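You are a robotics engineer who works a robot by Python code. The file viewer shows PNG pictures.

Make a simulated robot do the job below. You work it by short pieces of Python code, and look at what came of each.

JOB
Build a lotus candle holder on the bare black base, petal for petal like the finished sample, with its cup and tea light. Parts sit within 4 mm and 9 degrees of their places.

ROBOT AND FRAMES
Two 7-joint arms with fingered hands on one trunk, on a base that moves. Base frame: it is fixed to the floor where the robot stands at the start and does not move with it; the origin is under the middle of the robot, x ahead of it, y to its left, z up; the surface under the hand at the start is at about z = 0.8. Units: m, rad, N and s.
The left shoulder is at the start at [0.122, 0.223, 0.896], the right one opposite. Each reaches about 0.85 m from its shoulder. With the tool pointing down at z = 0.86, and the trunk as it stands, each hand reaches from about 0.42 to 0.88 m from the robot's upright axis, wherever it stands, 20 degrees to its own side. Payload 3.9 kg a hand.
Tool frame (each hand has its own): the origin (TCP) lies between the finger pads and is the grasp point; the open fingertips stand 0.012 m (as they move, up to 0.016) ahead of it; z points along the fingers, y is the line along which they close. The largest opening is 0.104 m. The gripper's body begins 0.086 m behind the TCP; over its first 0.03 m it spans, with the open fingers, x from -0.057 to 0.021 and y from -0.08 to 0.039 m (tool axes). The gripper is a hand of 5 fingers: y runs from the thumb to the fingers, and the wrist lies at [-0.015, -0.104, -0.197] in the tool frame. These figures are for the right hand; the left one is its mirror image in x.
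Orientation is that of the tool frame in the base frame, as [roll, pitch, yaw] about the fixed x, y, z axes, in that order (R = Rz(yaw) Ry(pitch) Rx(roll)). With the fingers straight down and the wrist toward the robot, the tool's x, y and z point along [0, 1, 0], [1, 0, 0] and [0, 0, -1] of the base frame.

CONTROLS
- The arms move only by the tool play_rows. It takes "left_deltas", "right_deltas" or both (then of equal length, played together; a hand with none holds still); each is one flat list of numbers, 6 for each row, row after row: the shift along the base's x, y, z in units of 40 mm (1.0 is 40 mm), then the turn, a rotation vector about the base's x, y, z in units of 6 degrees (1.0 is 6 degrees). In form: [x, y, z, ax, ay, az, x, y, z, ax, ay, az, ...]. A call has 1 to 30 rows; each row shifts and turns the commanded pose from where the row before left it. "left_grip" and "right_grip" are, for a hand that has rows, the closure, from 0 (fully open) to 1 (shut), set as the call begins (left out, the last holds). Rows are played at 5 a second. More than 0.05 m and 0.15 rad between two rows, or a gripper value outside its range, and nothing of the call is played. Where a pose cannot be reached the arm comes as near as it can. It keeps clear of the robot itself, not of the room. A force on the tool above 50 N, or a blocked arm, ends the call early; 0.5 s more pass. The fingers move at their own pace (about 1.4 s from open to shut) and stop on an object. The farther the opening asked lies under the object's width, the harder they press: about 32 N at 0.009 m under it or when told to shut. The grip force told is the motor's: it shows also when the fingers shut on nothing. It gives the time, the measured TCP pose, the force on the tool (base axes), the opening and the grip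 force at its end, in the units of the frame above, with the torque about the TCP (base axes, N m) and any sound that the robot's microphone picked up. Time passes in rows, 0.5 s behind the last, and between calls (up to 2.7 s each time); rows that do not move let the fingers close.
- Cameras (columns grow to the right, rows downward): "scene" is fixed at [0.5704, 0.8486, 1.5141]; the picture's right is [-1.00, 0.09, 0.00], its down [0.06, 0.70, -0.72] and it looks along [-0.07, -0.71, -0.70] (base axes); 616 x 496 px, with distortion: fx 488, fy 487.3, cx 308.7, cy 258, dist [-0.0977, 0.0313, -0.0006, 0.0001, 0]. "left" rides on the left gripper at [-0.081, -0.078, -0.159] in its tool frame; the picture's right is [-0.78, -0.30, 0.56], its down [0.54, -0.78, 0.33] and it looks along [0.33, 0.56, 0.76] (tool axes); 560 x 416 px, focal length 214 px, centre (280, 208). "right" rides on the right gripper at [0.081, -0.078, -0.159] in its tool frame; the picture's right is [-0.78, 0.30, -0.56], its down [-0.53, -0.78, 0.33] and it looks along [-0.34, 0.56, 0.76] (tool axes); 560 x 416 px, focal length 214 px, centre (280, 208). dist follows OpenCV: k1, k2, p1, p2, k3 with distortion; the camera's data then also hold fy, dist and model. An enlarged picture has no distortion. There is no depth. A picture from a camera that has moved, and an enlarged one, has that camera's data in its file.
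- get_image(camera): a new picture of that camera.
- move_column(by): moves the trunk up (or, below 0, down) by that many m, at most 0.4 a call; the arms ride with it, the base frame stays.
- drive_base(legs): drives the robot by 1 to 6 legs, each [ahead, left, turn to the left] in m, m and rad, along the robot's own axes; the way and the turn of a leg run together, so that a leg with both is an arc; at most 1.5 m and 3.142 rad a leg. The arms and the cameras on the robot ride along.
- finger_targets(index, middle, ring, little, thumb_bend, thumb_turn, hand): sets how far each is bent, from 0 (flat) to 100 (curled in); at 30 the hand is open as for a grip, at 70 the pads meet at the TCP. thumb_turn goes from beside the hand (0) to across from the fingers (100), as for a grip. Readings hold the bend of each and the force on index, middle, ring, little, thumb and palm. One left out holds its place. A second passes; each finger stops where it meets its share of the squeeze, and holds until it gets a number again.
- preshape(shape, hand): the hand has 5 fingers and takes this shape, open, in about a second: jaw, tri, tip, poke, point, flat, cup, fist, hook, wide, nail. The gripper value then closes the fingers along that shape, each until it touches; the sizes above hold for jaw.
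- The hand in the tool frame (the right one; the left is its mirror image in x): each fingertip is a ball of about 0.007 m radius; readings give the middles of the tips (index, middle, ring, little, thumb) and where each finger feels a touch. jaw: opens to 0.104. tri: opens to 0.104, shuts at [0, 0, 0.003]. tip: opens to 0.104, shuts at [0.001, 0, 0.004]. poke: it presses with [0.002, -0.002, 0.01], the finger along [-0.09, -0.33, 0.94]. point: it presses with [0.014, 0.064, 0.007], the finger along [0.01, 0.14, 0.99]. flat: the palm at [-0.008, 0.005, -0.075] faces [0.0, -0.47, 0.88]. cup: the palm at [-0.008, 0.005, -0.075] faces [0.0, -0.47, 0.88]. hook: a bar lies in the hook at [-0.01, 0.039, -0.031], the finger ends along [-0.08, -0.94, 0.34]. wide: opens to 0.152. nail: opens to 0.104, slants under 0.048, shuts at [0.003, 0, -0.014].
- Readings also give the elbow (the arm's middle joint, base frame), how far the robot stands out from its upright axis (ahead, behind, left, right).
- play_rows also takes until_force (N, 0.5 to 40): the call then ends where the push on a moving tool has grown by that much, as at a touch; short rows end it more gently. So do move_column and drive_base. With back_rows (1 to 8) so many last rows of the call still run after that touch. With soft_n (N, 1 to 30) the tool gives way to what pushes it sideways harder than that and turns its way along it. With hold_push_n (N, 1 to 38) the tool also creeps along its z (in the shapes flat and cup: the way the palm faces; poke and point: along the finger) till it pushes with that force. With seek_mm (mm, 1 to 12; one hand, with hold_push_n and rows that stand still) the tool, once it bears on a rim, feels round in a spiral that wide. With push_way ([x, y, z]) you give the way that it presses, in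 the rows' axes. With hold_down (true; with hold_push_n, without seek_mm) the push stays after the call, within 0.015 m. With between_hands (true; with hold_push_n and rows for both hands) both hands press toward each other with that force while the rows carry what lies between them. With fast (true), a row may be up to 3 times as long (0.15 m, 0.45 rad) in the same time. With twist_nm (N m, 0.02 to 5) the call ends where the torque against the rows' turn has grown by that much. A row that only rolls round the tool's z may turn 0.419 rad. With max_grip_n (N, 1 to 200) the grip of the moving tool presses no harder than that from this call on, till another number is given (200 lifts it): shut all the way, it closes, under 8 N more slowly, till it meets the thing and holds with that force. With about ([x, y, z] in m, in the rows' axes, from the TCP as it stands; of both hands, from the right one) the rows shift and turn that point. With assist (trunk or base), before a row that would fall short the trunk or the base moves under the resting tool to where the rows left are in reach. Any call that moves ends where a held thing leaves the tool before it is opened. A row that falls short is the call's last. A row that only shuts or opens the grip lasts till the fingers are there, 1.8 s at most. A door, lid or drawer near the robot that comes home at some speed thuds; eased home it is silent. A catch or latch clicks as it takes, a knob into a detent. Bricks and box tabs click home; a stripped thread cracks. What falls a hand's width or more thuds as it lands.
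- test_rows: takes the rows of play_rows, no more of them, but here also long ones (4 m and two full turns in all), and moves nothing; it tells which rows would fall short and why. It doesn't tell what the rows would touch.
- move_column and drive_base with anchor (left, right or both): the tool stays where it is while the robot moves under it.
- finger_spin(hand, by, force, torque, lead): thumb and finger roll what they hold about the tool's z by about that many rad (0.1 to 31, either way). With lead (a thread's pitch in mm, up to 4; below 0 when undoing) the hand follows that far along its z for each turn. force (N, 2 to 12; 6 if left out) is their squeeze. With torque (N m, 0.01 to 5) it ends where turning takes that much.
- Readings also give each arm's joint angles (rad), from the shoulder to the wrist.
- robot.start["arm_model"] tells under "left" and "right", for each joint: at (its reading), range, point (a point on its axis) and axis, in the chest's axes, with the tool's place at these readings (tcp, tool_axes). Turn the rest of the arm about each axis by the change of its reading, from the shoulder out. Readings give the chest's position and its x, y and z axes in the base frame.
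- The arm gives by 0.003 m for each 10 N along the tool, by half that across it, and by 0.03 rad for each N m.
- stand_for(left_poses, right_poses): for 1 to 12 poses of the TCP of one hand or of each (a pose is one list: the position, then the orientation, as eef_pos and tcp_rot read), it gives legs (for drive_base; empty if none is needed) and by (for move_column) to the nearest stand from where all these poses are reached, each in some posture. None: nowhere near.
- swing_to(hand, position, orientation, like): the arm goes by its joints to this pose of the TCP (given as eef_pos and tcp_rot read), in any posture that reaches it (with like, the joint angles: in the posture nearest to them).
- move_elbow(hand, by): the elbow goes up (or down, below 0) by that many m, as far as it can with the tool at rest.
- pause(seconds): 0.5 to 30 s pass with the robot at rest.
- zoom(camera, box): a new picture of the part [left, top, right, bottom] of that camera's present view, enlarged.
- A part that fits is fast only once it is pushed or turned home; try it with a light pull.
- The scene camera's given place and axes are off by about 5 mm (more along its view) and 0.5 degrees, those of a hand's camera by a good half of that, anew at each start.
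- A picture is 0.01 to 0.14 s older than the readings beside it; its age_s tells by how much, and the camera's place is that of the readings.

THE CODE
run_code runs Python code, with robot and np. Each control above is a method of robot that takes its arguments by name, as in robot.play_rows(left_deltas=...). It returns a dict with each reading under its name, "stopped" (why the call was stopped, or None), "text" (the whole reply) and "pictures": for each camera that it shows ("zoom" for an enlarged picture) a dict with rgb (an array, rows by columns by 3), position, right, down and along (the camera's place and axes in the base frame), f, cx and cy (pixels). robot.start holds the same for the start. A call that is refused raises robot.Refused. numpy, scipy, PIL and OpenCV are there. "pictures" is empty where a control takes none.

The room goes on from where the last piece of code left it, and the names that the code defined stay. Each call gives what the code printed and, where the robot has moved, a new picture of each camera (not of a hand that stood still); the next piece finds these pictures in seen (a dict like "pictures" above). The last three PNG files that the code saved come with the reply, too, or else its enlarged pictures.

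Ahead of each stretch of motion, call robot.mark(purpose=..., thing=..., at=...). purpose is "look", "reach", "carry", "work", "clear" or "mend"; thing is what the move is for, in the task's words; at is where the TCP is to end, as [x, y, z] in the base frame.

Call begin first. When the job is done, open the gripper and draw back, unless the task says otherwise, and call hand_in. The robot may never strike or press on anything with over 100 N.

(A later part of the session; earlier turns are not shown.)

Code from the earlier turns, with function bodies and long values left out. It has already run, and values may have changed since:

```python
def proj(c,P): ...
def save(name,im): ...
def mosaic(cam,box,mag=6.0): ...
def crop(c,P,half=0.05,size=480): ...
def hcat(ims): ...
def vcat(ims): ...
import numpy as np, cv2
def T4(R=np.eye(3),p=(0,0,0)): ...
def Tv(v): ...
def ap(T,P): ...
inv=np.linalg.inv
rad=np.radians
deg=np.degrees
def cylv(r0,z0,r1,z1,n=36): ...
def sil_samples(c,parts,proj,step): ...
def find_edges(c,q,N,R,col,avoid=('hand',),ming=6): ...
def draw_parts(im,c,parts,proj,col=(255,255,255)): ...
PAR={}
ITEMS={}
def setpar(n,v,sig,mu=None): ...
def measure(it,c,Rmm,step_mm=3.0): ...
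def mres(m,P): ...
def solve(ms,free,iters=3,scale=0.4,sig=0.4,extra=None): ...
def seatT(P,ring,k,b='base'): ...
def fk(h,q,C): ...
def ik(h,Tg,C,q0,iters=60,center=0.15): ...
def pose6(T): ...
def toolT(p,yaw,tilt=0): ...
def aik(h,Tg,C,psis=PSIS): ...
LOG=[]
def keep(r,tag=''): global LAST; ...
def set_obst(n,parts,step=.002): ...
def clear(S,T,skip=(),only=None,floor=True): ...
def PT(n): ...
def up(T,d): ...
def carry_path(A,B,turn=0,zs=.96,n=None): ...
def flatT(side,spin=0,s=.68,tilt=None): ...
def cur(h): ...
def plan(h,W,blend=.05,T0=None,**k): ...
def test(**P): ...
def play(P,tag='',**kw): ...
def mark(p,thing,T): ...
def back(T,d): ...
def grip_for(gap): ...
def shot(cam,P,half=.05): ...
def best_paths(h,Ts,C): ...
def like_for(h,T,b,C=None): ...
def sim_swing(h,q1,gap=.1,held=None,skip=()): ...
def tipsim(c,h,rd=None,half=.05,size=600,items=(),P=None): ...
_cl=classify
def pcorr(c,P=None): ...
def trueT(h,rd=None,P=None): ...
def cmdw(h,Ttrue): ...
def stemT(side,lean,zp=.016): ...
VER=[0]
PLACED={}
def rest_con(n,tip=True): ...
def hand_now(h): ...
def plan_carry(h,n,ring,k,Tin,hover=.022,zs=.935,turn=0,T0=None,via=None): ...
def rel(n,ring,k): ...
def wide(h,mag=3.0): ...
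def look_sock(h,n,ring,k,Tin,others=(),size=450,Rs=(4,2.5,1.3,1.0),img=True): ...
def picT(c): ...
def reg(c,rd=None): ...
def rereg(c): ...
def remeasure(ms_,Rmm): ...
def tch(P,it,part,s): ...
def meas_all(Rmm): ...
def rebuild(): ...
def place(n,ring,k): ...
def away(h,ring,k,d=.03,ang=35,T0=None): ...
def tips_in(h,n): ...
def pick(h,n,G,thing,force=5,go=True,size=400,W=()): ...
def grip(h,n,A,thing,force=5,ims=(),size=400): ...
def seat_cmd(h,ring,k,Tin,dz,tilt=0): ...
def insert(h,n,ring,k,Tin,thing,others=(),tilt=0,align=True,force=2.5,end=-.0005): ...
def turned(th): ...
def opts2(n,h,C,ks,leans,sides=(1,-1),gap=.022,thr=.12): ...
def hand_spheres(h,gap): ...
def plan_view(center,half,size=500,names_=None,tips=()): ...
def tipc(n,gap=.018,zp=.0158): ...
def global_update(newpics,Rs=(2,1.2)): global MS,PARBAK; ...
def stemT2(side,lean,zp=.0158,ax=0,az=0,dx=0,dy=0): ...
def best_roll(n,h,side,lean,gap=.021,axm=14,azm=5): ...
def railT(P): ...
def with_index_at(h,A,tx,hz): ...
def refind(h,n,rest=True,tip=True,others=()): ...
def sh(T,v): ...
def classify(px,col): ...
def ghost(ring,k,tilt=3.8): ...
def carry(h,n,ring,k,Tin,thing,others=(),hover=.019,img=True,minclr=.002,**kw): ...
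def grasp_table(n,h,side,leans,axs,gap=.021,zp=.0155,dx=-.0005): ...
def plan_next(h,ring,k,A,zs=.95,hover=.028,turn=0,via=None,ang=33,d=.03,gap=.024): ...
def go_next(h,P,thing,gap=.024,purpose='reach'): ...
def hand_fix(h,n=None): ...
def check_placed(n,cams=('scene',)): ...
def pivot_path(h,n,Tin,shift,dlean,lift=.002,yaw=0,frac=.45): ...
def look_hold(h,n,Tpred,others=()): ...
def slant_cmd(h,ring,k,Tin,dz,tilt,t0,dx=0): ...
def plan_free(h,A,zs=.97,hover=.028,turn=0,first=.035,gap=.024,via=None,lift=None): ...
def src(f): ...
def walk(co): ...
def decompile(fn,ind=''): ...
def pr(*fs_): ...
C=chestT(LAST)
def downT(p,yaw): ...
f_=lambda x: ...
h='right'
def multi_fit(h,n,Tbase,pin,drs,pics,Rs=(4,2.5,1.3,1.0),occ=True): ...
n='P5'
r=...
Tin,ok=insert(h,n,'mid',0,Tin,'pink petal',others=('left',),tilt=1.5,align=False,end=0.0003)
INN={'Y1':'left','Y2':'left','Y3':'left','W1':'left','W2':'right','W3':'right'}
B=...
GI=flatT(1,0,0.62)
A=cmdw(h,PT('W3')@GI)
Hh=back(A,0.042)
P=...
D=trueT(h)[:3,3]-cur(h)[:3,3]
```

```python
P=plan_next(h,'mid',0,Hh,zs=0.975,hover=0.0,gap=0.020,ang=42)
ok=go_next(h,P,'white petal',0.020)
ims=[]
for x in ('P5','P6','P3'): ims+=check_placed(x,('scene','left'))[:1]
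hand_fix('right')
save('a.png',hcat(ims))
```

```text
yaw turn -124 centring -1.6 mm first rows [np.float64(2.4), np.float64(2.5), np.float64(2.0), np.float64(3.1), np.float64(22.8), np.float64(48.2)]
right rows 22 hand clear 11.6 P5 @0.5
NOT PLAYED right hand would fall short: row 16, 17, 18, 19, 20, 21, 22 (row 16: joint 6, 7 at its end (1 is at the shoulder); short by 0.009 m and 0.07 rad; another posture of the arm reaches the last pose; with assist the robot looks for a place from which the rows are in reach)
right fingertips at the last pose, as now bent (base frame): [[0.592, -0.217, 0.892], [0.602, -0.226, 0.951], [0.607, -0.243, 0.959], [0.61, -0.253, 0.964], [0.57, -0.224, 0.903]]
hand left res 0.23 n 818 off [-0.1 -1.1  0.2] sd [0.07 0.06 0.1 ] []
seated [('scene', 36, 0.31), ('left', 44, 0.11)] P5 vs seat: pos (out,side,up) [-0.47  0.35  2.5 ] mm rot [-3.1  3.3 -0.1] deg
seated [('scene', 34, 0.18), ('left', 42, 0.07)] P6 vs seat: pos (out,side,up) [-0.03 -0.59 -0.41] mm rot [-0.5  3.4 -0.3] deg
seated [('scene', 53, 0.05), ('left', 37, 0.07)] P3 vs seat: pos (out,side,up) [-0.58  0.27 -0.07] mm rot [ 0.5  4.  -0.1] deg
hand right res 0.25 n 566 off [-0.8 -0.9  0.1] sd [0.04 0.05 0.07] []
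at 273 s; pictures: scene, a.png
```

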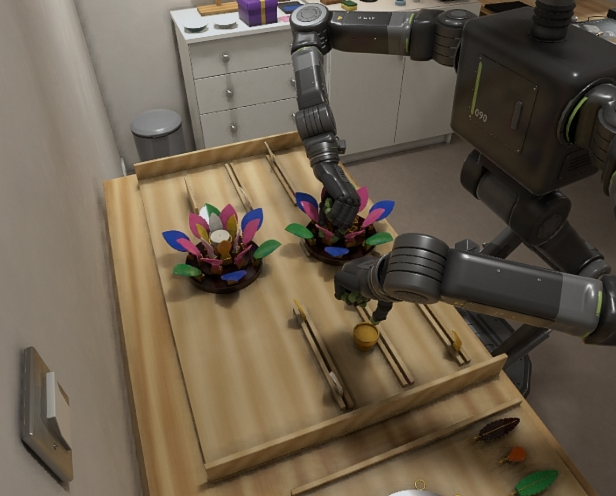

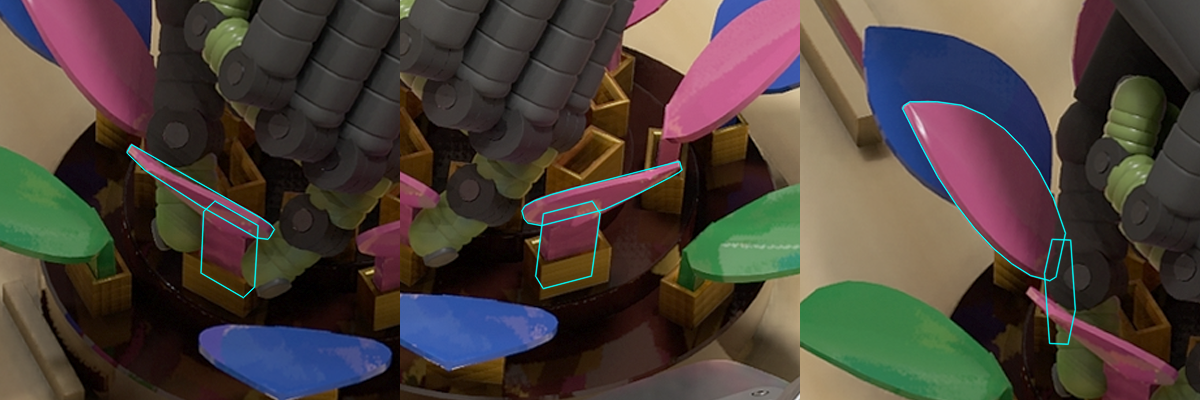

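```python
print(robot.start['arm_model']['right'].keys() if hasattr(robot.start['arm_model']['right'],'keys') else '')
am=robot.start['arm_model']['right']
print({k:(v if k!='joints' else [j['range'] for j in v]) for k,v in am.items()} if hasattr(am,'items') else am)
for n_ in ('W3','W2'):
    Hh_=back(PT(n_)@GI,0.042)
    for turn in (0,1):
        Pp,dy=carry_path(up(cur(h),0.04),Hh_,turn,zs=0.99)
        for m,b,q,ps in best_paths(h,Pp,C):
            print(n_,turn,round(deg(dy)),m,b,q[0].round(2),q[-1].round(2))
    for b in (2,3): print(n_,b,like_for(h,Hh_,b))
    for k_ in (0,2,4):
        B=seatT(PAR,'inner',k_)@GI
        for turn in (0,1,-1):
            Pp,dy=carry_path(PT(n_)@GI,B,turn,zs=1.0)
            if abs(dy)>rad(250): continue
            for m,b,q,ps in best_paths(h,Pp,C):
                if b>=2: print('  k',k_,round(deg(dy)),m,b,q[0].round(2),q[-1].round(2))
print(LAST['right_joint angles'])
```

```text
dict_keys(['at', 'range', 'point', 'axis', 'slides', 'tcp', 'tool_axes'])
{'at': [2.66896, 0.38903, -1.12783, 1.76261, -1.43484, 2.01184, -1.72805], 'range': [[-1.15192, 2.96706], [-0.40143, 2.56563], [-2.56563, 2.56563], [0.03491, 2.51327], [-2.86234, 2.86234], [-2.00713, 2.00713], [-3.00197, 3.00197]], 'point': [[0.0374, -0.1547, -0.0003], [0.0375, -0.2242, -0.0004], [0.0787, -0.2616, 0.0807], [0.1702, -0.3321, 0.2797], [0.1483, -0.25, 0.3302], [0.086, -0.0665, 0.3989], [0.1339, -0.0664, 0.372]], 'axis': [[0.0005, -1.0, -0.0012], [0.8916, 0.001, -0.4528], [0.4192, -0.3801, 0.8245], [-0.879, -0.3973, 0.2637], [-0.3031, 0.8924, 0.3343], [-0.4838, 0.1581, -0.8608], [0.8718, 0.0012, -0.4898]], 'slides': [False, False, False, False, False, False, False], 'tcp': [0.2608, -0.0512, 0.2602], 'tool_axes': [[-0.0002, 1.0, 0.0019], [0.9159, -0.0006, 0.4015],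 [0.4015, 0.0019, -0.9159]]}
W3 0 -124 0.29 3 [ 1.17  0.81 -1.23  2.06  1.54 -0.89 -1.21] [ 1.85  1.32 -1.85  1.79  1.5  -1.26  0.57]
W3 0 -124 0.05 1 [-1.04  2.51  0.75  2.06  2.7  -0.18 -2.01] [-0.61  2.06  0.36  1.79  1.77 -0.91  0.54]
W3 1 236 0.25 2 [ 1.8   0.8  -1.98  2.06 -1.27  0.43  1.82] [ 2.08  1.29 -2.13  1.79 -1.59  1.19 -2.57]
W3 1 236 0.03 0 [-1.04  2.51  0.75  2.06 -0.44  0.18  1.13] [-0.67  2.    0.48  1.79 -1.43  0.98 -2.59]
W3 2 (array([ 2.0568,  1.2954, -2.1121,  1.7801, -1.5919,  1.1886, -2.5826]), np.float64(0.4193782001333921))
W3 3 (array([ 1.8249,  1.321 , -1.8301,  1.7801,  1.4992, -1.2589,  0.5554]), np.float64(0.7331348460980756))
  k 0 1 0.49 3 [ 1.61  1.36 -1.69  1.85  1.41 -1.21  0.6 ] [ 1.86  0.49 -1.86  1.96  1.37 -1.32  1.55]
  k 0 1 0.45 2 [ 1.9   1.34 -2.03  1.85 -1.68  1.14 -2.53] [ 1.86  0.49 -1.86  1.96 -1.77  1.32 -1.59]
  k 2 121 0.49 3 [ 1.61  1.36 -1.69  1.85  1.41 -1.21  0.6 ] [ 1.62  0.44 -1.59  1.9   1.72 -1.31 -0.61]
  k 2 -239 0.36 2 [ 1.9   1.34 -2.03  1.85 -1.68  1.14 -2.53] [ 1.98  0.36 -2.    1.9  -1.13  0.96  2.42]
  k 4 -119 0.37 2 [ 1.9   1.34 -2.03  1.85 -1.68  1.14 -2.53] [ 2.01  0.4  -2.01  2.01 -1.23  1.45  0.46]
  k 4 241 0.36 3 [ 1.61  1.36 -1.69  1.85  1.41 -1.21  0.6 ] [ 1.86  0.45 -1.85  2.01  1.83 -1.59 -2.63]
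W2 0 -123 0.4 3 [ 1.17  0.81 -1.23  2.06  1.54 -0.89 -1.21] [ 1.78  0.76 -1.81  1.47  1.5  -1.25  0.79]
W2 0 -123 0.05 1 [-1.04  2.51  0.75  2.06  2.7  -0.18 -2.01] [-1.1   2.49  0.89  1.47  1.76 -1.    0.78]
W2 1 237 0.22 2 [ 1.8   0.8  -1.98  2.06 -1.27  0.43  1.82] [ 1.78  0.76 -1.81  1.47 -1.64  1.25 -2.35]
W2 2 (array([ 1.7686,  0.7624, -1.8094,  1.4683, -1.6448,  1.24  , -2.3596]), np.float64(0.6423947699119612))
W2 3 (array([ 1.7686,  0.7624, -1.8094,  1.4683,  1.4969, -1.2401,  0.7819]), np.float64(0.7562215030599084))
  k 0 0 0.55 2 [ 1.7   0.79 -1.81  1.54 -1.72  1.2  -2.29] [ 1.86  0.49 -1.86  1.96 -1.77  1.32 -1.59]
  k 0 0 0.55 3 [ 1.7   0.79 -1.81  1.54  1.42 -1.2   0.85] [ 1.86  0.49 -1.86  1.96  1.37 -1.32  1.55]
  k 2 120 0.62 3 [ 1.7   0.79 -1.81  1.54  1.42 -1.2   0.85] [ 1.62  0.44 -1.59  1.9   1.72 -1.31 -0.61]
  k 2 -240 0.41 2 [ 1.7   0.79 -1.81  1.54 -1.72  1.2  -2.29] [ 1.98  0.36 -2.    1.9  -1.13  0.96  2.42]
  k 4 -120 0.46 2 [ 1.7   0.79 -1.81  1.54 -1.72  1.2  -2.29] [ 2.01  0.4  -2.01  2.01 -1.23  1.45  0.46]
  k 4 240 0.36 3 [ 1.7   0.79 -1.81  1.54  1.42 -1.2   0.85] [ 1.86  0.45 -1.85  2.01  1.83 -1.59 -2.63]
[1.559, 0.824, -1.841, 2.025, -1.433, 0.473, 1.833]
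at 273 s; pictures: none, as the robot has not moved
```

```python
pr(sim_swing,fk,ik,pose6)
def swing_sim(h,q0,q1,gap=0.02,N=20,verbose=True):
    S=hand_spheres(h,gap); out=[]
    for t in np.linspace(0,1,N+1):
        T=fk(h,np.array(q0)*(1-t)+np.array(q1)*t,C)
        if isinstance(T,tuple): T=T[0]
        c=clear(S,T); out.append(c)
        if verbose: print('%.2f'%t,T[:3,3].round(3),T[:3,2].round(2),f_(c),(ap(T,S[:,:3])[:,2]-S[:,3]).min().round(3))
    return min(out)
T1=away(h,'mid',0,0.03,42); L=up(T1,0.07); L[:3,3]+=[0.02,-0.04,0]
q0=np.array(LAST['right_joint angles']); res_=ik(h,L,C,q0); print(res_)
qL=res_[0] if isinstance(res_,tuple) else res_
HW3=back(cmdw(h,PT('W3')@GI),0.07)
q1,_=like_for(h,HW3,3); print(q1)
print(swing_sim(h,qL,q1))
```

```text
## sim_swing(h, q1, gap=0.1, held=None, skip=())
q0=np.array(LAST[(h+'_joint angles')]); C=chestT(LAST); out=[]; L144:; t=next(np.linspace(0,1,13)); T=fk(h,((q0*(1-t))+(q1*t)),C)[0]; P=..[1]; A=..[2]; out.append((T[(:3,3)].round(2).tolist(),round(clear(hand_spheres(h,gap),T,skip)[0],3))); goto L144; L378:; np.linspace(0,1,13); return out
## fk(h, q, C)
k=KIN[h]; T=C.copy(); P=[]; A=[]; L80:; i=next(range(7)); P.append(((T[(:3,:3)]@k['pt'][i])+T[(:3,3)])); A.append((T[(:3,:3)]@k['ax'][i])); d=(q[i]-k['at'][i]); K=k['K'][i]; R=((np.eye(3)+(np.sin(d)*K))+(((1-np.cos(d))*K)@K)); T=(T@T4(R,(k['pt'][i]-(R@k['pt'][i])))); goto L80; L506:; range(7); return ((T@k['T']),np.array(P),np.array(A))
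## ik(h, Tg, C, q0, iters=60, center=0.15)
k=KIN[h]; q=np.clip(np.array(q0,float),k['lo'],k['hi']); mid=((k['lo']+k['hi'])/2); rng=((k['hi']-k['lo'])/2); L200:; it=next(range(iters)); T=fk(h,q,C)[0]; P=..[1]; A=..[2]; e=np.r_[((Tg[(:3,3)]-T[(:3,3)]),(0.3*logR((Tg[(:3,:3)]@T[(:3,:3)].T))))]; J=np.vstack([np.cross(A,(T[(:3,3)]-P)).T,(0.3*A.T)]); u=((q-mid)/rng); w=np.ones(7); L628:; _=next(range(2)); Jw=(J*w); Ji=(Jw.T@np.linalg.inv(((Jw@Jw.T)+(0.0001*np.eye(6))))); dq=(w*(Ji@e)); if (it<(iters-6)) FALSE goto L938; dq=(dq+=(w*((np.eye(7)-(Ji@Jw))@(((-center*(u**5))/rng)*3)))); L938:; bad=(((q<=(k['lo']+1e-06))&(dq<0))|((q>=(k['hi']-1e-06))&(dq>0))); if bad.any() TRUE goto L1050; range(2); goto L1068; L1050:; w[bad]=0; goto L628; L1064:; range(iters); L1068:; n=np.abs(dq).max(); if (n>0.3) FALSE goto L1166; dq=(dq*=(0.3/n)); L1166:; q=np.clip((q+dq),k['lo'],k['hi']); if (n<0.001) TRUE goto L1248; goto L200; L1248:; if (np.linalg.norm(e)<0.0002) TRUE goto L1324; goto L200; L1324:; goto L1332; L1328:; L1332:; T=fk(h,q,C)[0]; P=..[1]; A=..[2]; e=np.linalg.norm(np.r_[((Tg[(:3,3)]-T[(:3,3)]),(0.3*logR((Tg[(:3,:3)]@T[(:3,:3)].T))))]); return (q,e,min((q-k['lo']).min(),(k['hi']-q).min()),P)
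## pose6(T)
L154:; x=next(np.r_[(T[(:3,3)],Rot.from_matrix(T[(:3,:3)]).as_euler('xyz'))]); yield float(x); goto L154; L186:; np.r_[(T[(:3,3)],Rot.from_matrix(T[(:3,:3)]).as_euler('xyz'))]; return []; x=?
(array([ 1.4859,  1.0253, -1.434 ,  2.137 , -1.2898,  0.8172,  1.805 ]), np.float64(4.0739512406839135e-07), np.float64(0.3762365917547177), array([[ 0.1258, -0.1141,  1.133 ],
       [ 0.1477, -0.1801,  1.1327],
       [ 0.222 , -0.2441,  1.1246],
       [ 0.4082, -0.3779,  1.106 ],
       [ 0.4421, -0.2851,  1.1093],
       [ 0.4719, -0.082 ,  1.1194],
       [ 0.4642, -0.041 ,  1.0837]]))
[ 1.9478  1.2905 -1.9048  1.7417  1.5515 -1.292   0.5356]
0.00 [0.462 0.064 0.95 ] [ 0.39  0.43 -0.81] (45.3, 'P3') 0.94
0.05 [0.462 0.077 0.97 ] [ 0.34  0.51 -0.79] (148.1, 'tray') 0.957
0.10 [0.469 0.088 0.991] [ 0.32  0.58 -0.74] (167.5, 'tray') 0.977
0.15 [0.482 0.096 1.013] [ 0.32  0.64 -0.7 ] (187.7, 'tray') 0.997
0.20 [0.502 0.1   1.034] [ 0.35  0.68 -0.65] (207.2, 'tray') 1.016
0.25 [0.526 0.099 1.053] [ 0.39  0.69 -0.61] (224.6, 'tray') 1.034
0.30 [0.555 0.093 1.069] [ 0.44  0.69 -0.58] (235.1, 'tray') 1.044
0.35 [0.586 0.082 1.08 ] [ 0.5   0.66 -0.56] (243.6, 'tray') 1.053
0.40 [0.617 0.065 1.085] [ 0.55  0.61 -0.56] (251.6, 'tray') 1.061
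0.45 [0.648 0.044 1.085] [ 0.6   0.54 -0.59] (253.1, 'tray') 1.062
0.50 [0.675 0.018 1.079] [ 0.63  0.46 -0.62] (247.4, 'tray') 1.056
0.55 [ 0.697 -0.011  1.068] [ 0.63  0.38 -0.68] (236.7, 'tray') 1.046
0.60 [ 0.713 -0.042  1.053] [ 0.61  0.28 -0.74] (222.0, 'tray') 1.031
0.65 [ 0.723 -0.074  1.034] [ 0.56  0.19 -0.81] (204.2, 'tray') 1.013
0.70 [ 0.724 -0.105  1.013] [ 0.48  0.11 -0.87] (184.6, 'tray') 0.994
0.75 [ 0.717 -0.134  0.991] [ 0.37  0.04 -0.93] (164.8, 'tray') 0.974
0.80 [ 0.703 -0.16   0.97 ] [ 0.24 -0.01 -0.97] (146.2, 'tray') 0.955
0.85 [ 0.682 -0.182  0.951] [ 0.09 -0.04 -1.  ] (130.4, 'tray') 0.939
0.90 [ 0.656 -0.199  0.937] [-0.07 -0.06 -1.  ] (115.7, 'tray') 0.925
0.95 [ 0.625 -0.213  0.927] [-0.23 -0.07 -0.97] (103.4, 'tray') 0.912
1.00 [ 0.592 -0.222  0.923] [-0.39 -0.06 -0.92] (42.9, 'W3') 0.906
(np.float64(0.042859870027130965), 'W3')
at 273 s; pictures: none, as the robot has not moved
```

```python
Sx=seatT(PAR,'mid',0)
off=ap(inv(PT('P5'))@trueT(h),(0,-0.0012,0.0035))[1]; lat=-off*PT('P5')[:3,1]
T0=cur(h); T0[:3,3]+=lat*0.6+[0,0,0.0005]
Tc=cur(h); Tc[:3,3]+=lat+[0,0,0.0012]
T1=away(h,'mid',0,0.03,42,Tc); L=up(T1,0.07); L[:3,3]+=[0.012,-0.012,0]
P=[cur(h),T0]+plan(h,[T1,L],blend=0.012,v=0.04,T0=Tc)
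D=trueT(h)[:3,3]-cur(h)[:3,3]
print([f_(clear(hand_spheres(h,0.02),T4(p=D)@T,only=list(PLACED),floor=False)) for T in P])
t_=test(right=P); print(t_)
HW3=back(cmdw(h,PT('W3')@GI),0.06); q1,_=like_for(h,HW3,3)
if t_.startswith('every'):
    mark('clear','pink petal',L)
    r=play({h:P},'release',right_grip=grip_for(0.020))
    cs=swing_sim(h,LAST['right_joint angles'],q1,verbose=False); print(cs)
    if cs[0]>0.025:
        mark('reach','white petal',HW3)
        p6=pose6(HW3)
        r=keep(robot.swing_to(hand=h,position=p6[:3],orientation=p6[3:],like=[float(x) for x in q1]),'swing')
        print(cur(h),LAST['right_joint angles'])
ims=[]
for x in ('P5','P6','P3'): ims+=check_placed(x,('scene','left'))[:1]
hand_fix('right')
save('a.png',hcat(ims))
```

```text
[(1.4, 'P3'), (2.7, 'P3'), (2.5, 'P5'), (19.4, 'P5'), (35.9, 'P3'), (48.1, 'P3'), (53.2, 'P3')]
every row is in reach
right fingertips at the last pose, as now bent (base frame): [[0.446, 0.102, 0.946], [0.44, 0.072, 0.999], [0.449, 0.077, 1.015], [0.453, 0.081, 1.026], [0.465, 0.086, 0.948]]
release right at [0.4528 0.0921 0.9513] err [ 0.2 -1.1  0.2] mm [0.1 0.1 0. ] deg F [-0.4, 0.3, 0.5] w 0.0184 gf 0.1 ff [0. 0.] q [ 1.72  0.95 -1.72  2.14 -1.27  0.65  1.86]
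    right joints allow a turn about the tool's z of: [0.349, -3.84] / stops so far: 1
(np.float64(0.03358981962430952), 'W3')
[[-0.2368  0.8923 -0.3843  0.5866]
 [ 0.971   0.2308 -0.0624 -0.2188]
 [ 0.033  -0.3879 -0.9211  0.9187]
 [ 0.      0.      0.      1.    ]] [1.88, 1.316, -1.833, 1.773, 1.522, -1.297, 0.552]
hand left res 0.23 n 1015 off [-0.1 -1.2  0.2] sd [0.06 0.06 0.1 ] []
seated [('scene', 36, 0.31), ('left', 55, 0.23)] P5 vs seat: pos (out,side,up) [-0.68 -0.16 -0.4 ] mm rot [-1.5  3.9 -0.3] deg
seated [('scene', 36, 0.14), ('left', 42, 0.08)] P6 vs seat: pos (out,side,up) [-0.09 -0.49 -0.39] mm rot [-0.6  3.6 -0.3] deg
seated [('scene', 67, 0.07), ('left', 79, 0.08)] P3 vs seat: pos (out,side,up) [-0.38 -0.2  -0.18] mm rot [ 0.1  3.8 -0.1] deg
hand right res 0.06 n 38 off [-1.2  0.4 -0.2] sd [0.19 0.23 0.31] []
at 280 s; pictures: scene, right, a.png
```

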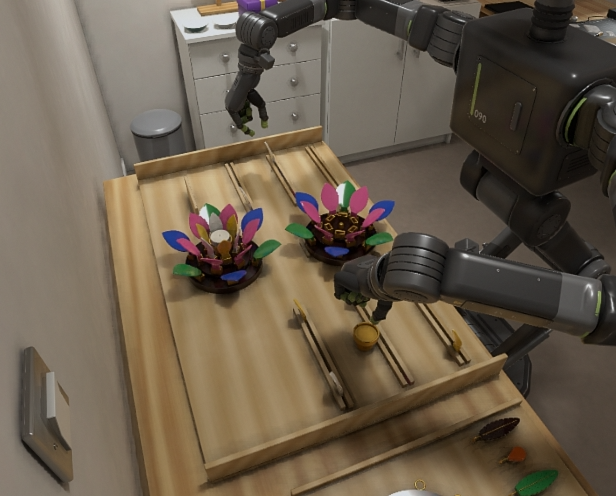

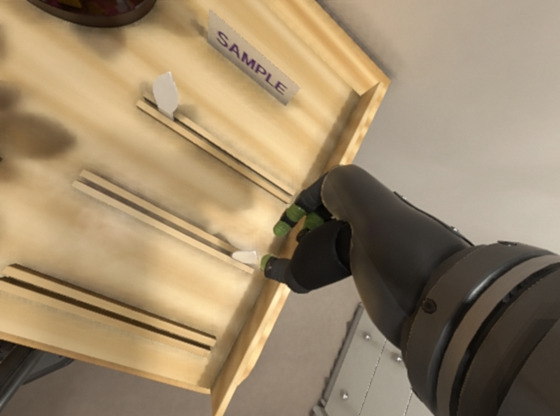

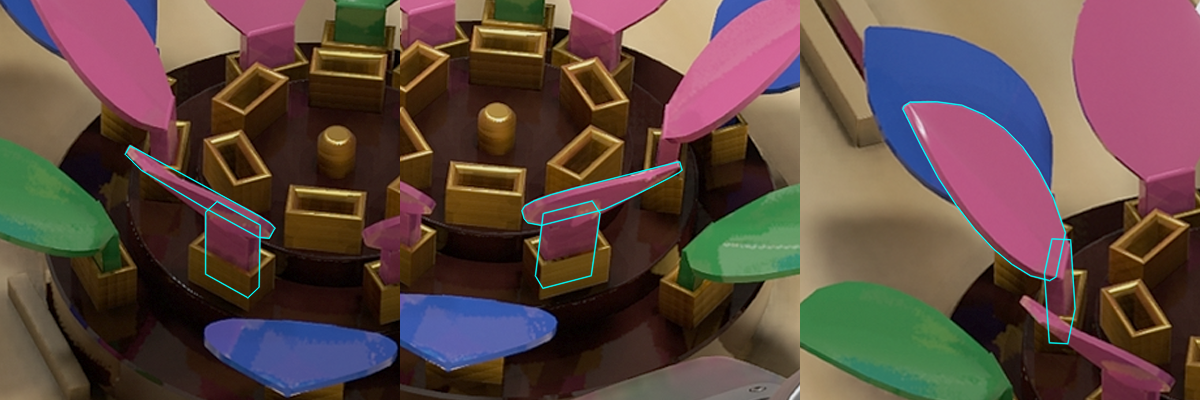

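```python
h='left'
pr(cylv,sil_samples,find_edges,classify)
cupP=np.r_[PAR['cup'][:2],0.826]; teaP=np.r_[PAR['tea'][:2],0.817]; pegP=np.r_[PAR['base'][:2],0.853]
cp=[shot(c,cupP,0.035) for c in ('scene','left')]
tp_=[shot(c,teaP,0.03) for c in ('scene','left')]
pp=[shot(c,pegP,0.03) for c in ('scene','left')]
def ov(c,P,half,parts,size=450,g=0.7):
    k=crop(pcorr(c),P,half,size); im=(255*((k['rgb']/255.)**g)).astype(np.uint8)
    if parts: draw_parts(im,k,parts,proj,(0,255,255))
    return im
peg=[cylv(0.004,0.037,0.004,0.047)+PAR['base'][:3]]
row1=[ov(c,cupP,0.032,ITEMS['cup']['fn'](PAR)) for c in cp]+[ov(pp[0],pegP,0.02,peg)]
row2=[ov(c,teaP,0.028,ITEMS['tea']['fn'](PAR)) for c in tp_]+[ov(pp[1],pegP,0.02,peg)]
save('a.png',vcat([hcat(row1),hcat(row2)]))
```

```text
## cylv(r0, z0, r1, z1, n=36)
a=(((np.arange(n)*2)*np.pi)/n); L148:; r=next(((r0,z0),(r1,z1)))[0]; z=..[1]; yield np.c_[((r*np.cos(a)),(r*np.sin(a)),np.full(n,z))]; goto L148; L338:; ((r0,z0),(r1,z1)); return np.vstack([]); z=?; r=?
## sil_samples(c, parts, proj, step)
L52:; p=next(parts); yield len(p); goto L52; L84:; off=np.cumsum(([0]+[])); V=np.vstack(parts); if (((V-c['position'])@c['along']).min()<0.02) FALSE goto L214; return None; L214:; uv=proj(c,V); hulls=[]; L274:; k=next(range(len(parts))); h=ConvexHull(uv[off[k]:off[(k+1)]],qhull_options='QJ'); hulls.append(((h.vertices+off[k]),h.equations)); goto L274; L410:; range(len(parts)); I=[]; J=[]; Tt=[]; N=[]; K=[]; L456:; k=next(enumerate(hulls))[0]; hv=..[1][0]; eq=..[1]; L540:; a=next(zip(hv,np.roll(hv,-1)))[0]; b=..[1]; e=(uv[b]-uv[a]); L=np.linalg.norm(e); if (L<(step*0.35)) FALSE goto L658; goto L540; L658:; m=max(1,int(round((L/step)))); t=((np.arange(m)+0.5)/m); I=(I+=([a]*m)); J=(J+=([b]*m)); Tt=(Tt+=list(t)); N=(N+=([(np.array([e[1],-e[0]])/L)]*m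)); K=(K+=([k]*m)); goto L540; L940:; zip(hv,np.roll(hv,-1)); goto L456; L948:; enumerate(hulls); if I TRUE goto L968; return None; L968:; I=map(np.array,(I,J,Tt,N,K))[0]; J=..[1]; Tt=..[2]; N=..[3]; K=..[4]; q=((uv[I]*(1-Tt[(:,None)]))+(uv[J]*Tt[(:,None)])); keep=np.ones(len(I),bool); L1192:; k=next(enumerate(hulls))[0]; hv=..[1][0]; eq=..[1]; keep=(keep&=~((K!=k)&(((q@eq[(:,:2)].T)+eq[(:,2)]).max(1)<(step*0.3)))); goto L1192; L1342:; enumerate(hulls); return (I[keep],J[keep],Tt[keep],q[keep],N[keep]); p=?
## find_edges(c, q, N, R, col, avoid=('hand',), ming=6)
R=(int(R)+4); pr=profiles(c,q,N,R)[0]; ok=..[1]; g=np.zeros(pr.shape[:2]); g[(:,1:-1)]=np.linalg.norm((pr[(:,2:)]-pr[(:,:-2)]),axis=2); out=np.full(len(q),np.nan); s=np.arange(-R,(R+1)); if col NONE goto L514; m=classify(pr,col); av=np.zeros_like(m); L474:; a=next(avoid); av=(av|=classify(pr,a)); goto L474; L510:; L514:; L564:; i=next(np.where(ok)[0]); if col NONE goto L1066; mm=m[i]; L634:; k=next(range(3,((2*R)-3))); if mm[k] TRUE goto L664; goto L634; L664:; if mm[(k-2)] TRUE goto L694; goto L634; L694:; if mm[(k+1)] FALSE goto L724; goto L634; L724:; if mm[(k+3)] FALSE goto L754; goto L634; L754:; yield k; goto L634; L762:; range(3,((2*R)-3)); cand=[]; if cand TRUE goto L788; goto L564; L788:; k=min(cand,key=<return abs((k-R))>); if av[(i,min((k+3),(2*R)))] FALSE goto L930; if av[(i,min((k+4),(2*R)))] FALSE goto L930; goto L564; L930:; hi=min((k+4),((2*R)-1)); lo=max((k-2),2); k=(lo+np.argmax(g[(i,lo:hi)])); goto L1196; L1066:; k=(3+np.argmax((g[i]*np.exp((-0.5*((s/(R*0.6))**2))))[3:-3])); L1196:; if (g[(i,k)]<ming) FALSE goto L1222; goto L564; L1222:; a=g[(i,(k-1):(k+2))][0]; b=..[1]; d=..[2]; den=((a-(2*b))+d); if (den<-1e-06) FALSE goto L1366; goto L1368; L1366:; L1368:; out[i]=(np.clip(((0.5*(a-d))/den),-0.7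,0.7)+0); goto L564; L1384:; (k-R); return out; np.where(ok)[0]; k=?
## classify(px, col)
px=np.clip(px,0,255).astype(np.float32); sh_=px.shape[:-1]; yield 3; hsv=cv2.cvtColor((px.reshape(-1,1,3)/255),cv2.COLOR_RGB2HSV).reshape(*sh_,**); v=hsv[(Ellipsis, 2)]; s=hsv[(Ellipsis, 1)]; h=hsv[(Ellipsis, 0)]; if (col=='tip') FALSE goto L366; return ((((h>58)&(h<102))&(s>0.3))&(v>0.1)); L366:; if (col=='blue') FALSE goto L424; return ((((h>205)&(h<270))&(s>0.27))&(v>0.06)); L424:; if (col=='green') FALSE goto L482; return ((((h>103)&(h<175))&(s>0.3))&(v>0.06)); L482:; if (col=='pink') FALSE goto L540; return ((((h>305)&(h<354))&(s>0.3))&(v>0.2)); L540:; if (col=='hand') FALSE goto L610; return (((s<0.27)&(v<0.36))|(((h>60)&(h<100))&(s>0.3))); L610:; return _cl(px,col)
at 280 s; pictures: a.png
```

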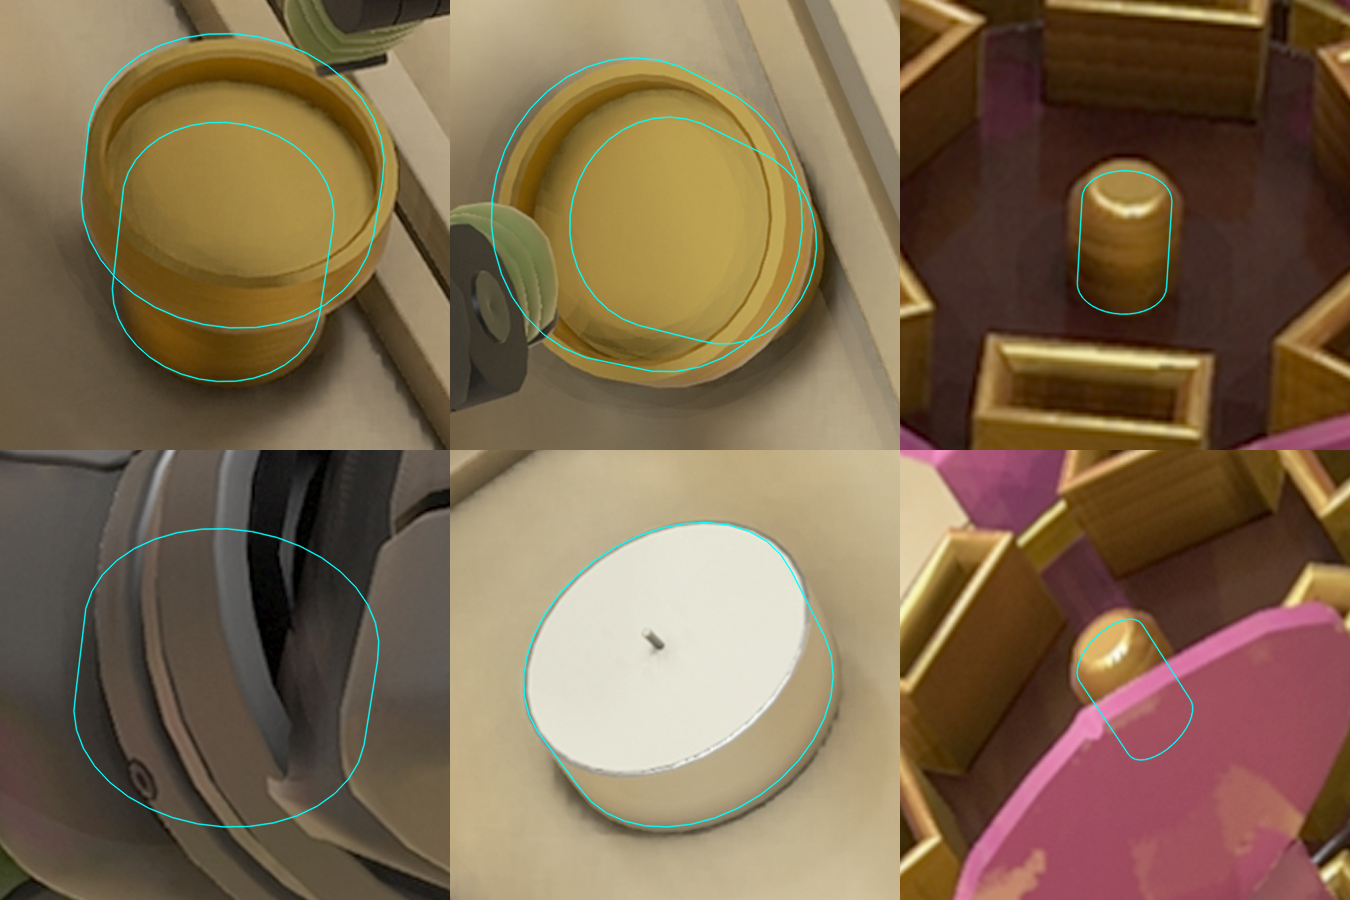

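```python
pr(_cl,setpar,solve,mres)
setpar('sh_cup',np.array([0.0219,0.0336,0.010,0.0149]),np.array([0.001,0.002,0.002,0.001]))
setpar('sh_tea',np.array([0.0183,0.0157]),np.array([0.001,0.001]))
def cup_parts(s): return [cylv(s[0],s[1]-s[2],s[0],s[1],48),cylv(s[3],0,s[3],s[1]-s[2],48)]
def tea_parts(s): return [cylv(s[0],0,s[0],s[1],48)]
def new_round(kind,T,sig):
    VER[0]+=1; nm='%s_v%d'%(kind,VER[0]); setpar(nm,np.zeros(6),np.array(sig))
    it=dict(name=nm,col=None,T0=T.copy(),deps=[nm,'sh_'+kind])
    pf=cup_parts if kind=='cup' else tea_parts
    it['T']=lambda P:it['T0']@Tv(P[nm]); it['fn']=lambda P:[ap(it['T'](P),p) for p in pf(P['sh_'+kind])]
    ITEMS[nm]=it; ITEMS[kind]=it; return it
def drop_hand(m,c):
    # leave out edge points that touch the hand's colours
    if m is None: return None
    cc=pcorr(c); px=m['pxmm']; keep_=np.ones(len(m['I']),bool)
    for d in (-1.0,1.0):
        q=np.clip(np.round(m['q']+m['N']*d*px).astype(int),0,[cc['rgb'].shape[1]-1,cc['rgb'].shape[0]-1])
        col=cc['rgb'][q[:,1],q[:,0]]
        keep_&=~(classify(col,'tip')|classify(col,'pink')|((col.max(1)-col.min(1)<0.22*col.max(1))&(col.max(1)<105)))
    o=dict(m)
    for k_ in ('I','J','t','q','N'): o[k_]=m[k_][keep_]
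    return o if keep_.sum()>=6 else None
def fit_round(kind,pics,Rs=(3,1.5,1.0,0.8),free=(),occ=()):
    it=ITEMS[kind]; it['occ']=list(occ)
    for Rmm in Rs:
        ms_=[m for m in (drop_hand(measure(it,c,Rmm,1.5),c) for c in pics if c is not None) if m]
        r_=solve(ms_,[it['name']]+list(free),3,scale=Rmm/4,extra=[])
    print(kind,[(m['c']['name'],len(m['I']),round(float(np.median(abs(mres(m,PAR)))),2)) for m in ms_],'pos',PT(kind)[:3,3].round(4),'axis',PT(kind)[:3,2].round(3),'sd',(r_[2][it['name']][:3]*1000).round(2))
    return ms_
def ovm(c,P,half,kind,ms_=(),size=450,extra=()):
    k=crop(pcorr(c),P,half,size); im=(255*((k['rgb']/255.)**0.7)).astype(np.uint8)
    draw_parts(im,k,ITEMS[kind]['fn'](PAR)+list(extra),proj,(0,255,255)); cc=pcorr(c)
    for m in ms_:
        if m['c'] is c:
            for q in (m['q']-[cc['cx'],cc['cy']])*k['f']/cc['f']+[k['cx'],k['cy']]: cv2.circle(im,(int(q[0]*16),int(q[1]*16)),20,(255,0,0),-1,cv2.LINE_AA,4)
    return im
OLD={k:ITEMS[k] for k in('cup','tea')}
new_round('cup',T4(p=(0.4237,0.3555,0.809)),(0.003,0.003,0.0002,0.002,0.002,1e-4))
mc=fit_round('cup',cp,free=['sh_cup']); print(PAR['sh_cup'])
new_round('tea',T4(p=(0.3774,0.2201,0.809)),(0.003,0.003,0.0002,0.002,0.002,1e-4))
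mt=fit_round('tea',tp_[1:],free=['sh_tea']); print(PAR['sh_tea'])
save('a.png',hcat([ovm(c,cupP,0.032,'cup',mc) for c in cp]+[ovm(tp_[1],teaP,0.028,'tea',mt)]))
```

```text
## classify(px, col)
px=np.clip(px,0,255).astype(np.float32); sh=px.shape[:-1]; yield 3; hsv=cv2.cvtColor((px.reshape(-1,1,3)/255),cv2.COLOR_RGB2HSV).reshape(*sh,**); v=hsv[(Ellipsis, 2)]; s=hsv[(Ellipsis, 1)]; h=hsv[(Ellipsis, 0)]; if (col=='pink') FALSE goto L374; return ((((h>305)&(h<352))&(s>0.3))&(v>0.25)); L374:; if (col=='blue') FALSE goto L432; return ((((h>205)&(h<265))&(s>0.3))&(v>0.15)); L432:; if (col=='green') FALSE goto L490; return ((((h>105)&(h<175))&(s>0.3))&(v>0.12)); L490:; if (col=='yellow') FALSE goto L548; return ((((h>30)&(h<58))&(s>0.7))&(v>0.3)); L548:; if (col=='white') FALSE goto L582; return ((s<0.2)&(v>0.42)); L582:; if (col=='gold') FALSE goto L640; return ((((h>28)&(h<62))&(s>0.35))&(v>0.25)); L640:; if (col=='hand') FALSE goto L710; return (((s<0.3)&(v<0.36))|(((h>60)&(h<100))&(s>0.3))); L710:; if (col=='dark') FALSE goto L732; return (v<0.33); L732:; return None
## setpar(n, v, sig, mu=None)
PAR[n]=np.array(v,float); if mu NOT_NONE goto L108; goto L110; L108:; L110:; PRI[n]=(NULL(v,mu,float),(np.ones(len(PAR[n]))*sig)); return None
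## solve(ms, free, iters=3, scale=0.4, sig=0.4, extra=None)
if extra NOT_NONE goto L20; goto L22; L20:; L22:; extra=extra; off={}; n=0; L36:; k=next(free); off[k]=n; n=(n+=len(PAR[k])); goto L36; L94:; L120:; _=next(range(iters)); H=np.zeros((n,n)); g=np.zeros(n); allr=[]; L232:; m=next(ms); yield (<return mres(m,P)>,(m['it']['deps']+[('cam_'+m['c']['name']),m['c'].get('pid')]),True); goto L232; L334:; L358:; f=next(extra)[0]; d=..[1]; yield (f,d,False); goto L358; L380:; blocks=([]+[]); L400:; f=next(blocks)[0]; deps=..[1]; rob=..[2]; L468:; d=next(dict.fromkeys(deps)); if (d in off) TRUE goto L488; goto L468; L488:; yield d; goto L468; L496:; dict.fromkeys(deps); deps=[]; if deps TRUE goto L522; goto L400; L522:; r=f(PAR); if rob FALSE goto L600; goto L658; L600:; L658:; w=np.ones(len(r)); if rob FALSE goto L708; allr.append(r); L708:; Js=[]; idx=[]; L720:; d=next(deps); L780:; j=next(range(len(PAR[d]))); P=dict(PAR); v=PAR[d].copy(); v[j]=(v[j]+=1e-06); P[d]=v; Js.append(((f(P)-r)/1e-06)); idx.append((off[d]+j)); goto L780; L1004:; range(len(PAR[d])); goto L720; L1012:; Jm=np.array(Js); H[np.ix_(idx,idx)]=(H[np.ix_(idx,idx)]+=((Jm*w)@Jm.T)); g[idx]=(g[idx]+=((Jm*w)@r)); goto L400; L1200:; ((1/(1+((r/scale)**2)))/(sig**2)); L1208:; k=next(free); mu=PRI[k][0]; sg=..[1]; i=np.arange(off[k],(off[k]+len(mu))); H[(i,i)]=(H[(i,i)]+=(1/(sg**2))); g[i]=(g[i]+=((PAR[k]-mu)/(sg**2))); goto L1208; L1418:; dx=-np.linalg.solve(H,g); L1490:; k=next(free); PAR[k]=(PAR[k]+dx[off[k]:(off[k]+len(PAR[k]))]); goto L1490; L1590:; goto L120; L1600:; C=np.linalg.inv(H); L1680:; k=next(free); yield k:np.sqrt(np.diag(C))[off[k]:(off[k]+len(PAR[k]))]; goto L1680; L1822:; sd={}; if allr FALSE goto L1886; goto L1926; L1886:; L1926:; r=np.zeros(1); return (np.median(np.abs(r)),len(r),sd); range(iters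); m=EXTRA
## mres(m, P)
V=np.vstack(m['it']['fn'](P)); X=((V[m['I']]*(1-m['t'][(:,None)]))+(V[m['J']]*m['t'][(:,None)])); return (((proj(pcorr(m['c'],P),X)-m['q'])*m['N']).sum(1)/m['pxmm'])
cup [('scene', 103, 0.13), ('left', 89, 0.14)] pos [0.424  0.3564 0.809 ] axis [0. 0. 1.] sd [0.07 0.08 0.18]
[0.0221 0.0337 0.0104 0.015 ]
tea [('left', 88, 0.05)] pos [0.3765 0.2216 0.809 ] axis [0. 0. 1.] sd [0.11 0.23 0.2 ]
[0.0185 0.0164]
at 280 s; pictures: a.png
```

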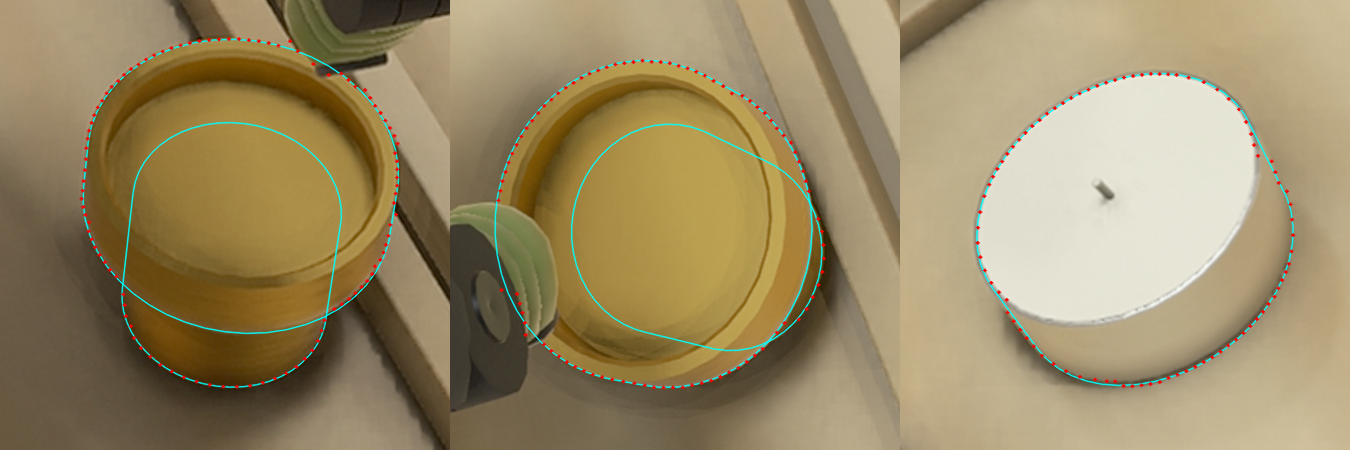

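```python
set_obst('cup',ITEMS['cup']['fn'](PAR)); set_obst('tea',ITEMS['tea']['fn'](PAR))
print(f_(clear(hand_spheres('left',0.104),trueT('left'))))
mark('reach','cup',toolT((0.424,0.3564,0.841),rad(-70)))
r=keep(robot.preshape(shape='tri',hand='left'),'preshape')
print(r['left_fingertips'],r['left_width'],r['left_bend'],cur('left'))
```

```text
(27.6, 'Y2')
[[-0.0081, 0.0576, 0.0031], [0.0095, 0.0529, 0.0037], [0.0238, -0.0077, -0.0555], [0.036, -0.0069, -0.062], [0.0003, -0.0588, 0.002]] 0.0938 [31.0, 34.0, 95.0, 96.0, 34.0, 97.0] [[ 0.9411  0.3382  0.001   0.4245]
 [ 0.3382 -0.9411  0.0031  0.353 ]
 [ 0.002  -0.0026 -1.      0.8998]
 [ 0.      0.      0.      1.    ]]
at 281 s; pictures: scene, left
```

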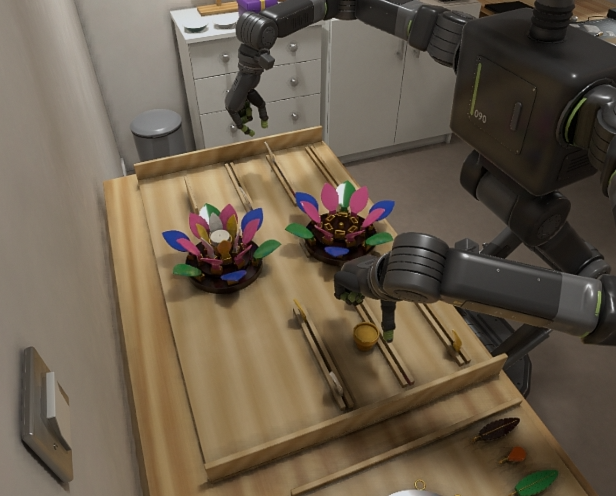

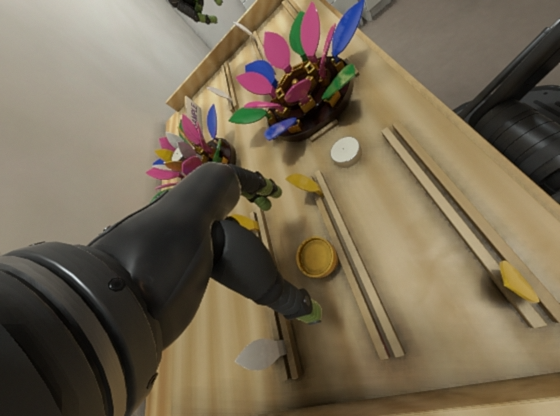

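```python
def tri_spheres(h,gap):
    S=hand_spheres(h,gap); sg=1 if h=='left' else -1
    idx=np.r_[0:5,10:19]
    a=S[idx].copy(); a[:,0]-=sg*0.008*np.clip((a[:,2]+0.078)/0.08,0,1)
    b=S[idx].copy(); b[:,0]+=sg*(0.0095+0.004*np.clip(-b[:,2]/0.08,0,1))
    rest=np.delete(S,idx,0)
    return np.vstack([a,b,rest])
hand_fix(h)
pc=PT('cup')[:3,3]
Gc=toolT((0,0,0.0287+0.0033),rad(-70)); Gc=Gc@T4(p=(-0.0005,0,0))
A=cmdw(h,T4(p=pc)@Gc)
P=plan(h,[up(A,0.03),A],blend=0.02,v=0.016)
S=tri_spheres(h,0.062)
print(len(P),[f_(clear(S,T)) for T in P]); print(test(left=P))
mark('reach','cup',A)
r=play({h:P},'descend',left_grip=grip_for(0.060),until_force=4)
print(r['left_fingertips'])
hand_fix(h)
tips=ap(trueT(h),np.array(r['left_fingertips'])[[0,1,4]])-pc; print(tips*1000,np.hypot(tips[:,0],tips[:,1])*1000)
pics=[shot(c,cupP,0.045) for c in ('scene','left')]
save('a.png',hcat([tipsim(c,h,half=0.05,items=['cup'],size=500,P=cupP) for c in pics]))
```

```text
hand left res 0.22 n 1040 off [-0.1 -1.2  0.2] sd [0.06 0.05 0.1 ] []
6 [(37.9, 'Y2'), (33.6, 'Y2'), (20.8, 'cup'), (10.7, 'cup'), (8.5, 'cup'), (8.4, 'cup')]
every row is in reach
left fingertips at the last pose, as now bent (base frame): [[0.435, 0.298, 0.837], [0.451, 0.304, 0.836], [0.443, 0.371, 0.895], [0.454, 0.376, 0.902], [0.403, 0.413, 0.839]]
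descend left at [0.4225 0.3581 0.8413] err [-1.5  3.   0.1] mm [ 0.1 -0.1 -0.2] deg F [-0.2, 0.1, 0.2] w 0.0617 gf 0.1 ff [0.1 0. ] q [ 1.27  0.95 -1.36  1.65  1.88 -1.1  -1.01]
    left joints allow a turn about the tool's z of: [2.443, -3.316] / stops so far: 1
[[-0.0087, 0.0372, 0.005], [0.0074, 0.0376, 0.004], [0.0249, -0.0061, -0.0547], [0.037, -0.0084, -0.0609], [-0.0002, -0.0387, 0.003]]
hand left res 0.16 n 893 off [-0.5  1.7  1. ] sd [0.07 0.05 0.08] []
[[  3.0664 -37.9765  26.243 ]
 [ 18.3529 -32.9122  27.2656]
 [-14.594   36.3247  28.3672]] [38.1001 37.6834 39.1467]
at 291 s; pictures: scene, left, a.png
```

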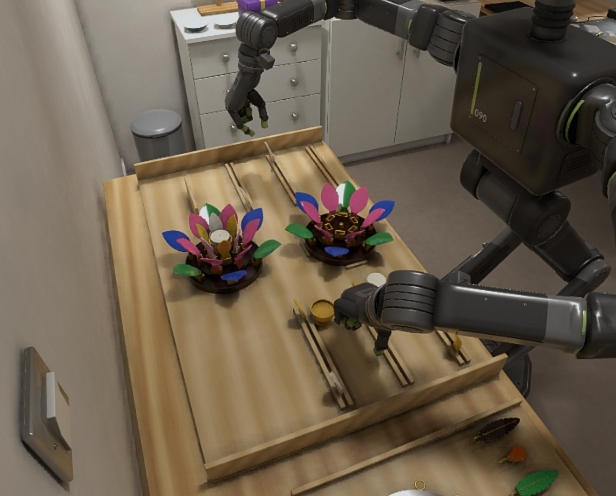

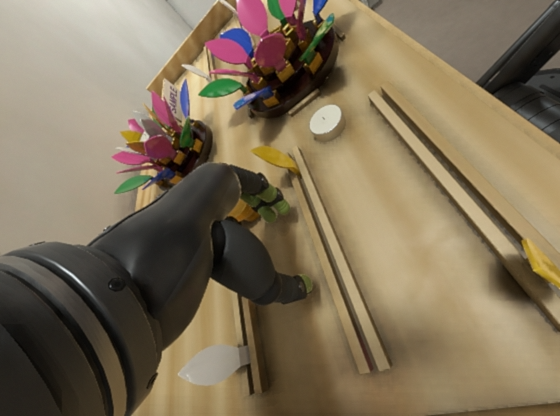

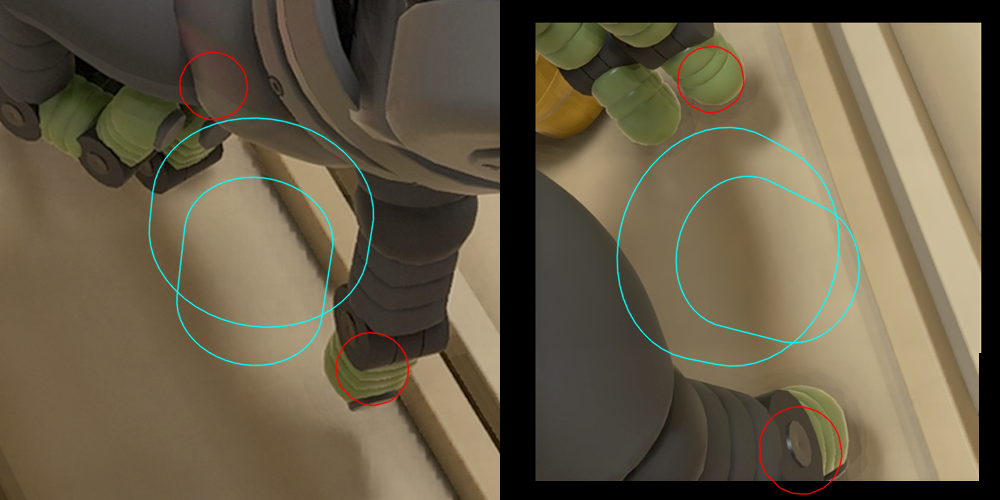

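```python
print(r['text'])
print([(t,d['time_s']) for t,d in LOG[-5:]])
c=reg(mosaic('scene',(150,130,480,420),3.0))
c2=wide('left',2.0)
save('b.png',(255*((c2['rgb']/255.)**0.8)).astype(np.uint8))
save('a.png',(255*((c['rgb']/255.)**0.8)).astype(np.uint8))
```

```text
time_s: 290.7
left_eef_pos: [0.4225, 0.3581, 0.8413]
left_tcp_rot: [-3.139, -0.004, 0.345]
left_force: [-0.2, 0.1, 0.2]
left_moment: [0.01, 0.0, 0.01]
left_width: 0.0617
left_grasp_force: 0.1
left_shape: tri
left_bend: [47.0, 46.0, 95.0, 96.0, 46.0, 99.0]
left_finger forces: [0.1, 0.1, 0.1, 0.1, 0.0, 0.1]
left_fingertips: [[-0.0087, 0.0372, 0.005], [0.0074, 0.0376, 0.004], [0.0249, -0.0061, -0.0547], [0.037, -0.0084, -0.0609], [-0.0002, -0.0387, 0.003]]
left_joint angles: [1.271, 0.946, -1.363, 1.646, 1.885, -1.098, -1.011]
left_elbow: [0.1108, 0.5519, 1.0674]
right_eef_pos: [0.587, -0.2186, 0.9192]
right_tcp_rot: [-2.743, -0.032, 1.808]
right_force: [0.6, 0.0, -1.0]
right_moment: [0.03, 0.01, 0.01]
right_width: 0.0184
right_grasp_force: 0.0
right_shape: tip
right_bend: [61.0, 93.0, 95.0, 96.0, 63.0, 100.0]
right_finger forces: [0.0, 0.1, 0.0, 0.0, 0.0, 0.0]
right_fingertips: [[0.0001, 0.0183, 0.0042], [-0.0078, -0.0044, -0.0469], [-0.0252, -0.0081, -0.0552], [-0.0361, -0.0082, -0.0617], [-0.0002, -0.0187, 0.0025]]
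right_joint angles: [1.874, 1.312, -1.836, 1.772, 1.518, -1.29, 0.553]
right_elbow: [0.3377, -0.4436, 1.1555]
left joints allow a turn about the tool's z of: [2.443, -3.316]
trunk travel left (down, up): [-0.254, 0.137]
robot x, y, heading: [0.0501, 0.0252, 0.321]
stands out: [0.523, 0.391, 0.549, 0.602]
chest position: [0.04, 0.0228, 1.1407]
chest axes: [[0.947, 0.3135, -0.0697], [-0.3142, 0.9494, 0.0006], [0.0663, 0.0213, 0.9976]]
stops so far: 1
[('insert', 273.2), ('release', 276.0), ('swing', 280.1), ('preshape', 281.0), ('descend', 290.7)]
at 291 s; pictures: b.png, a.png
```

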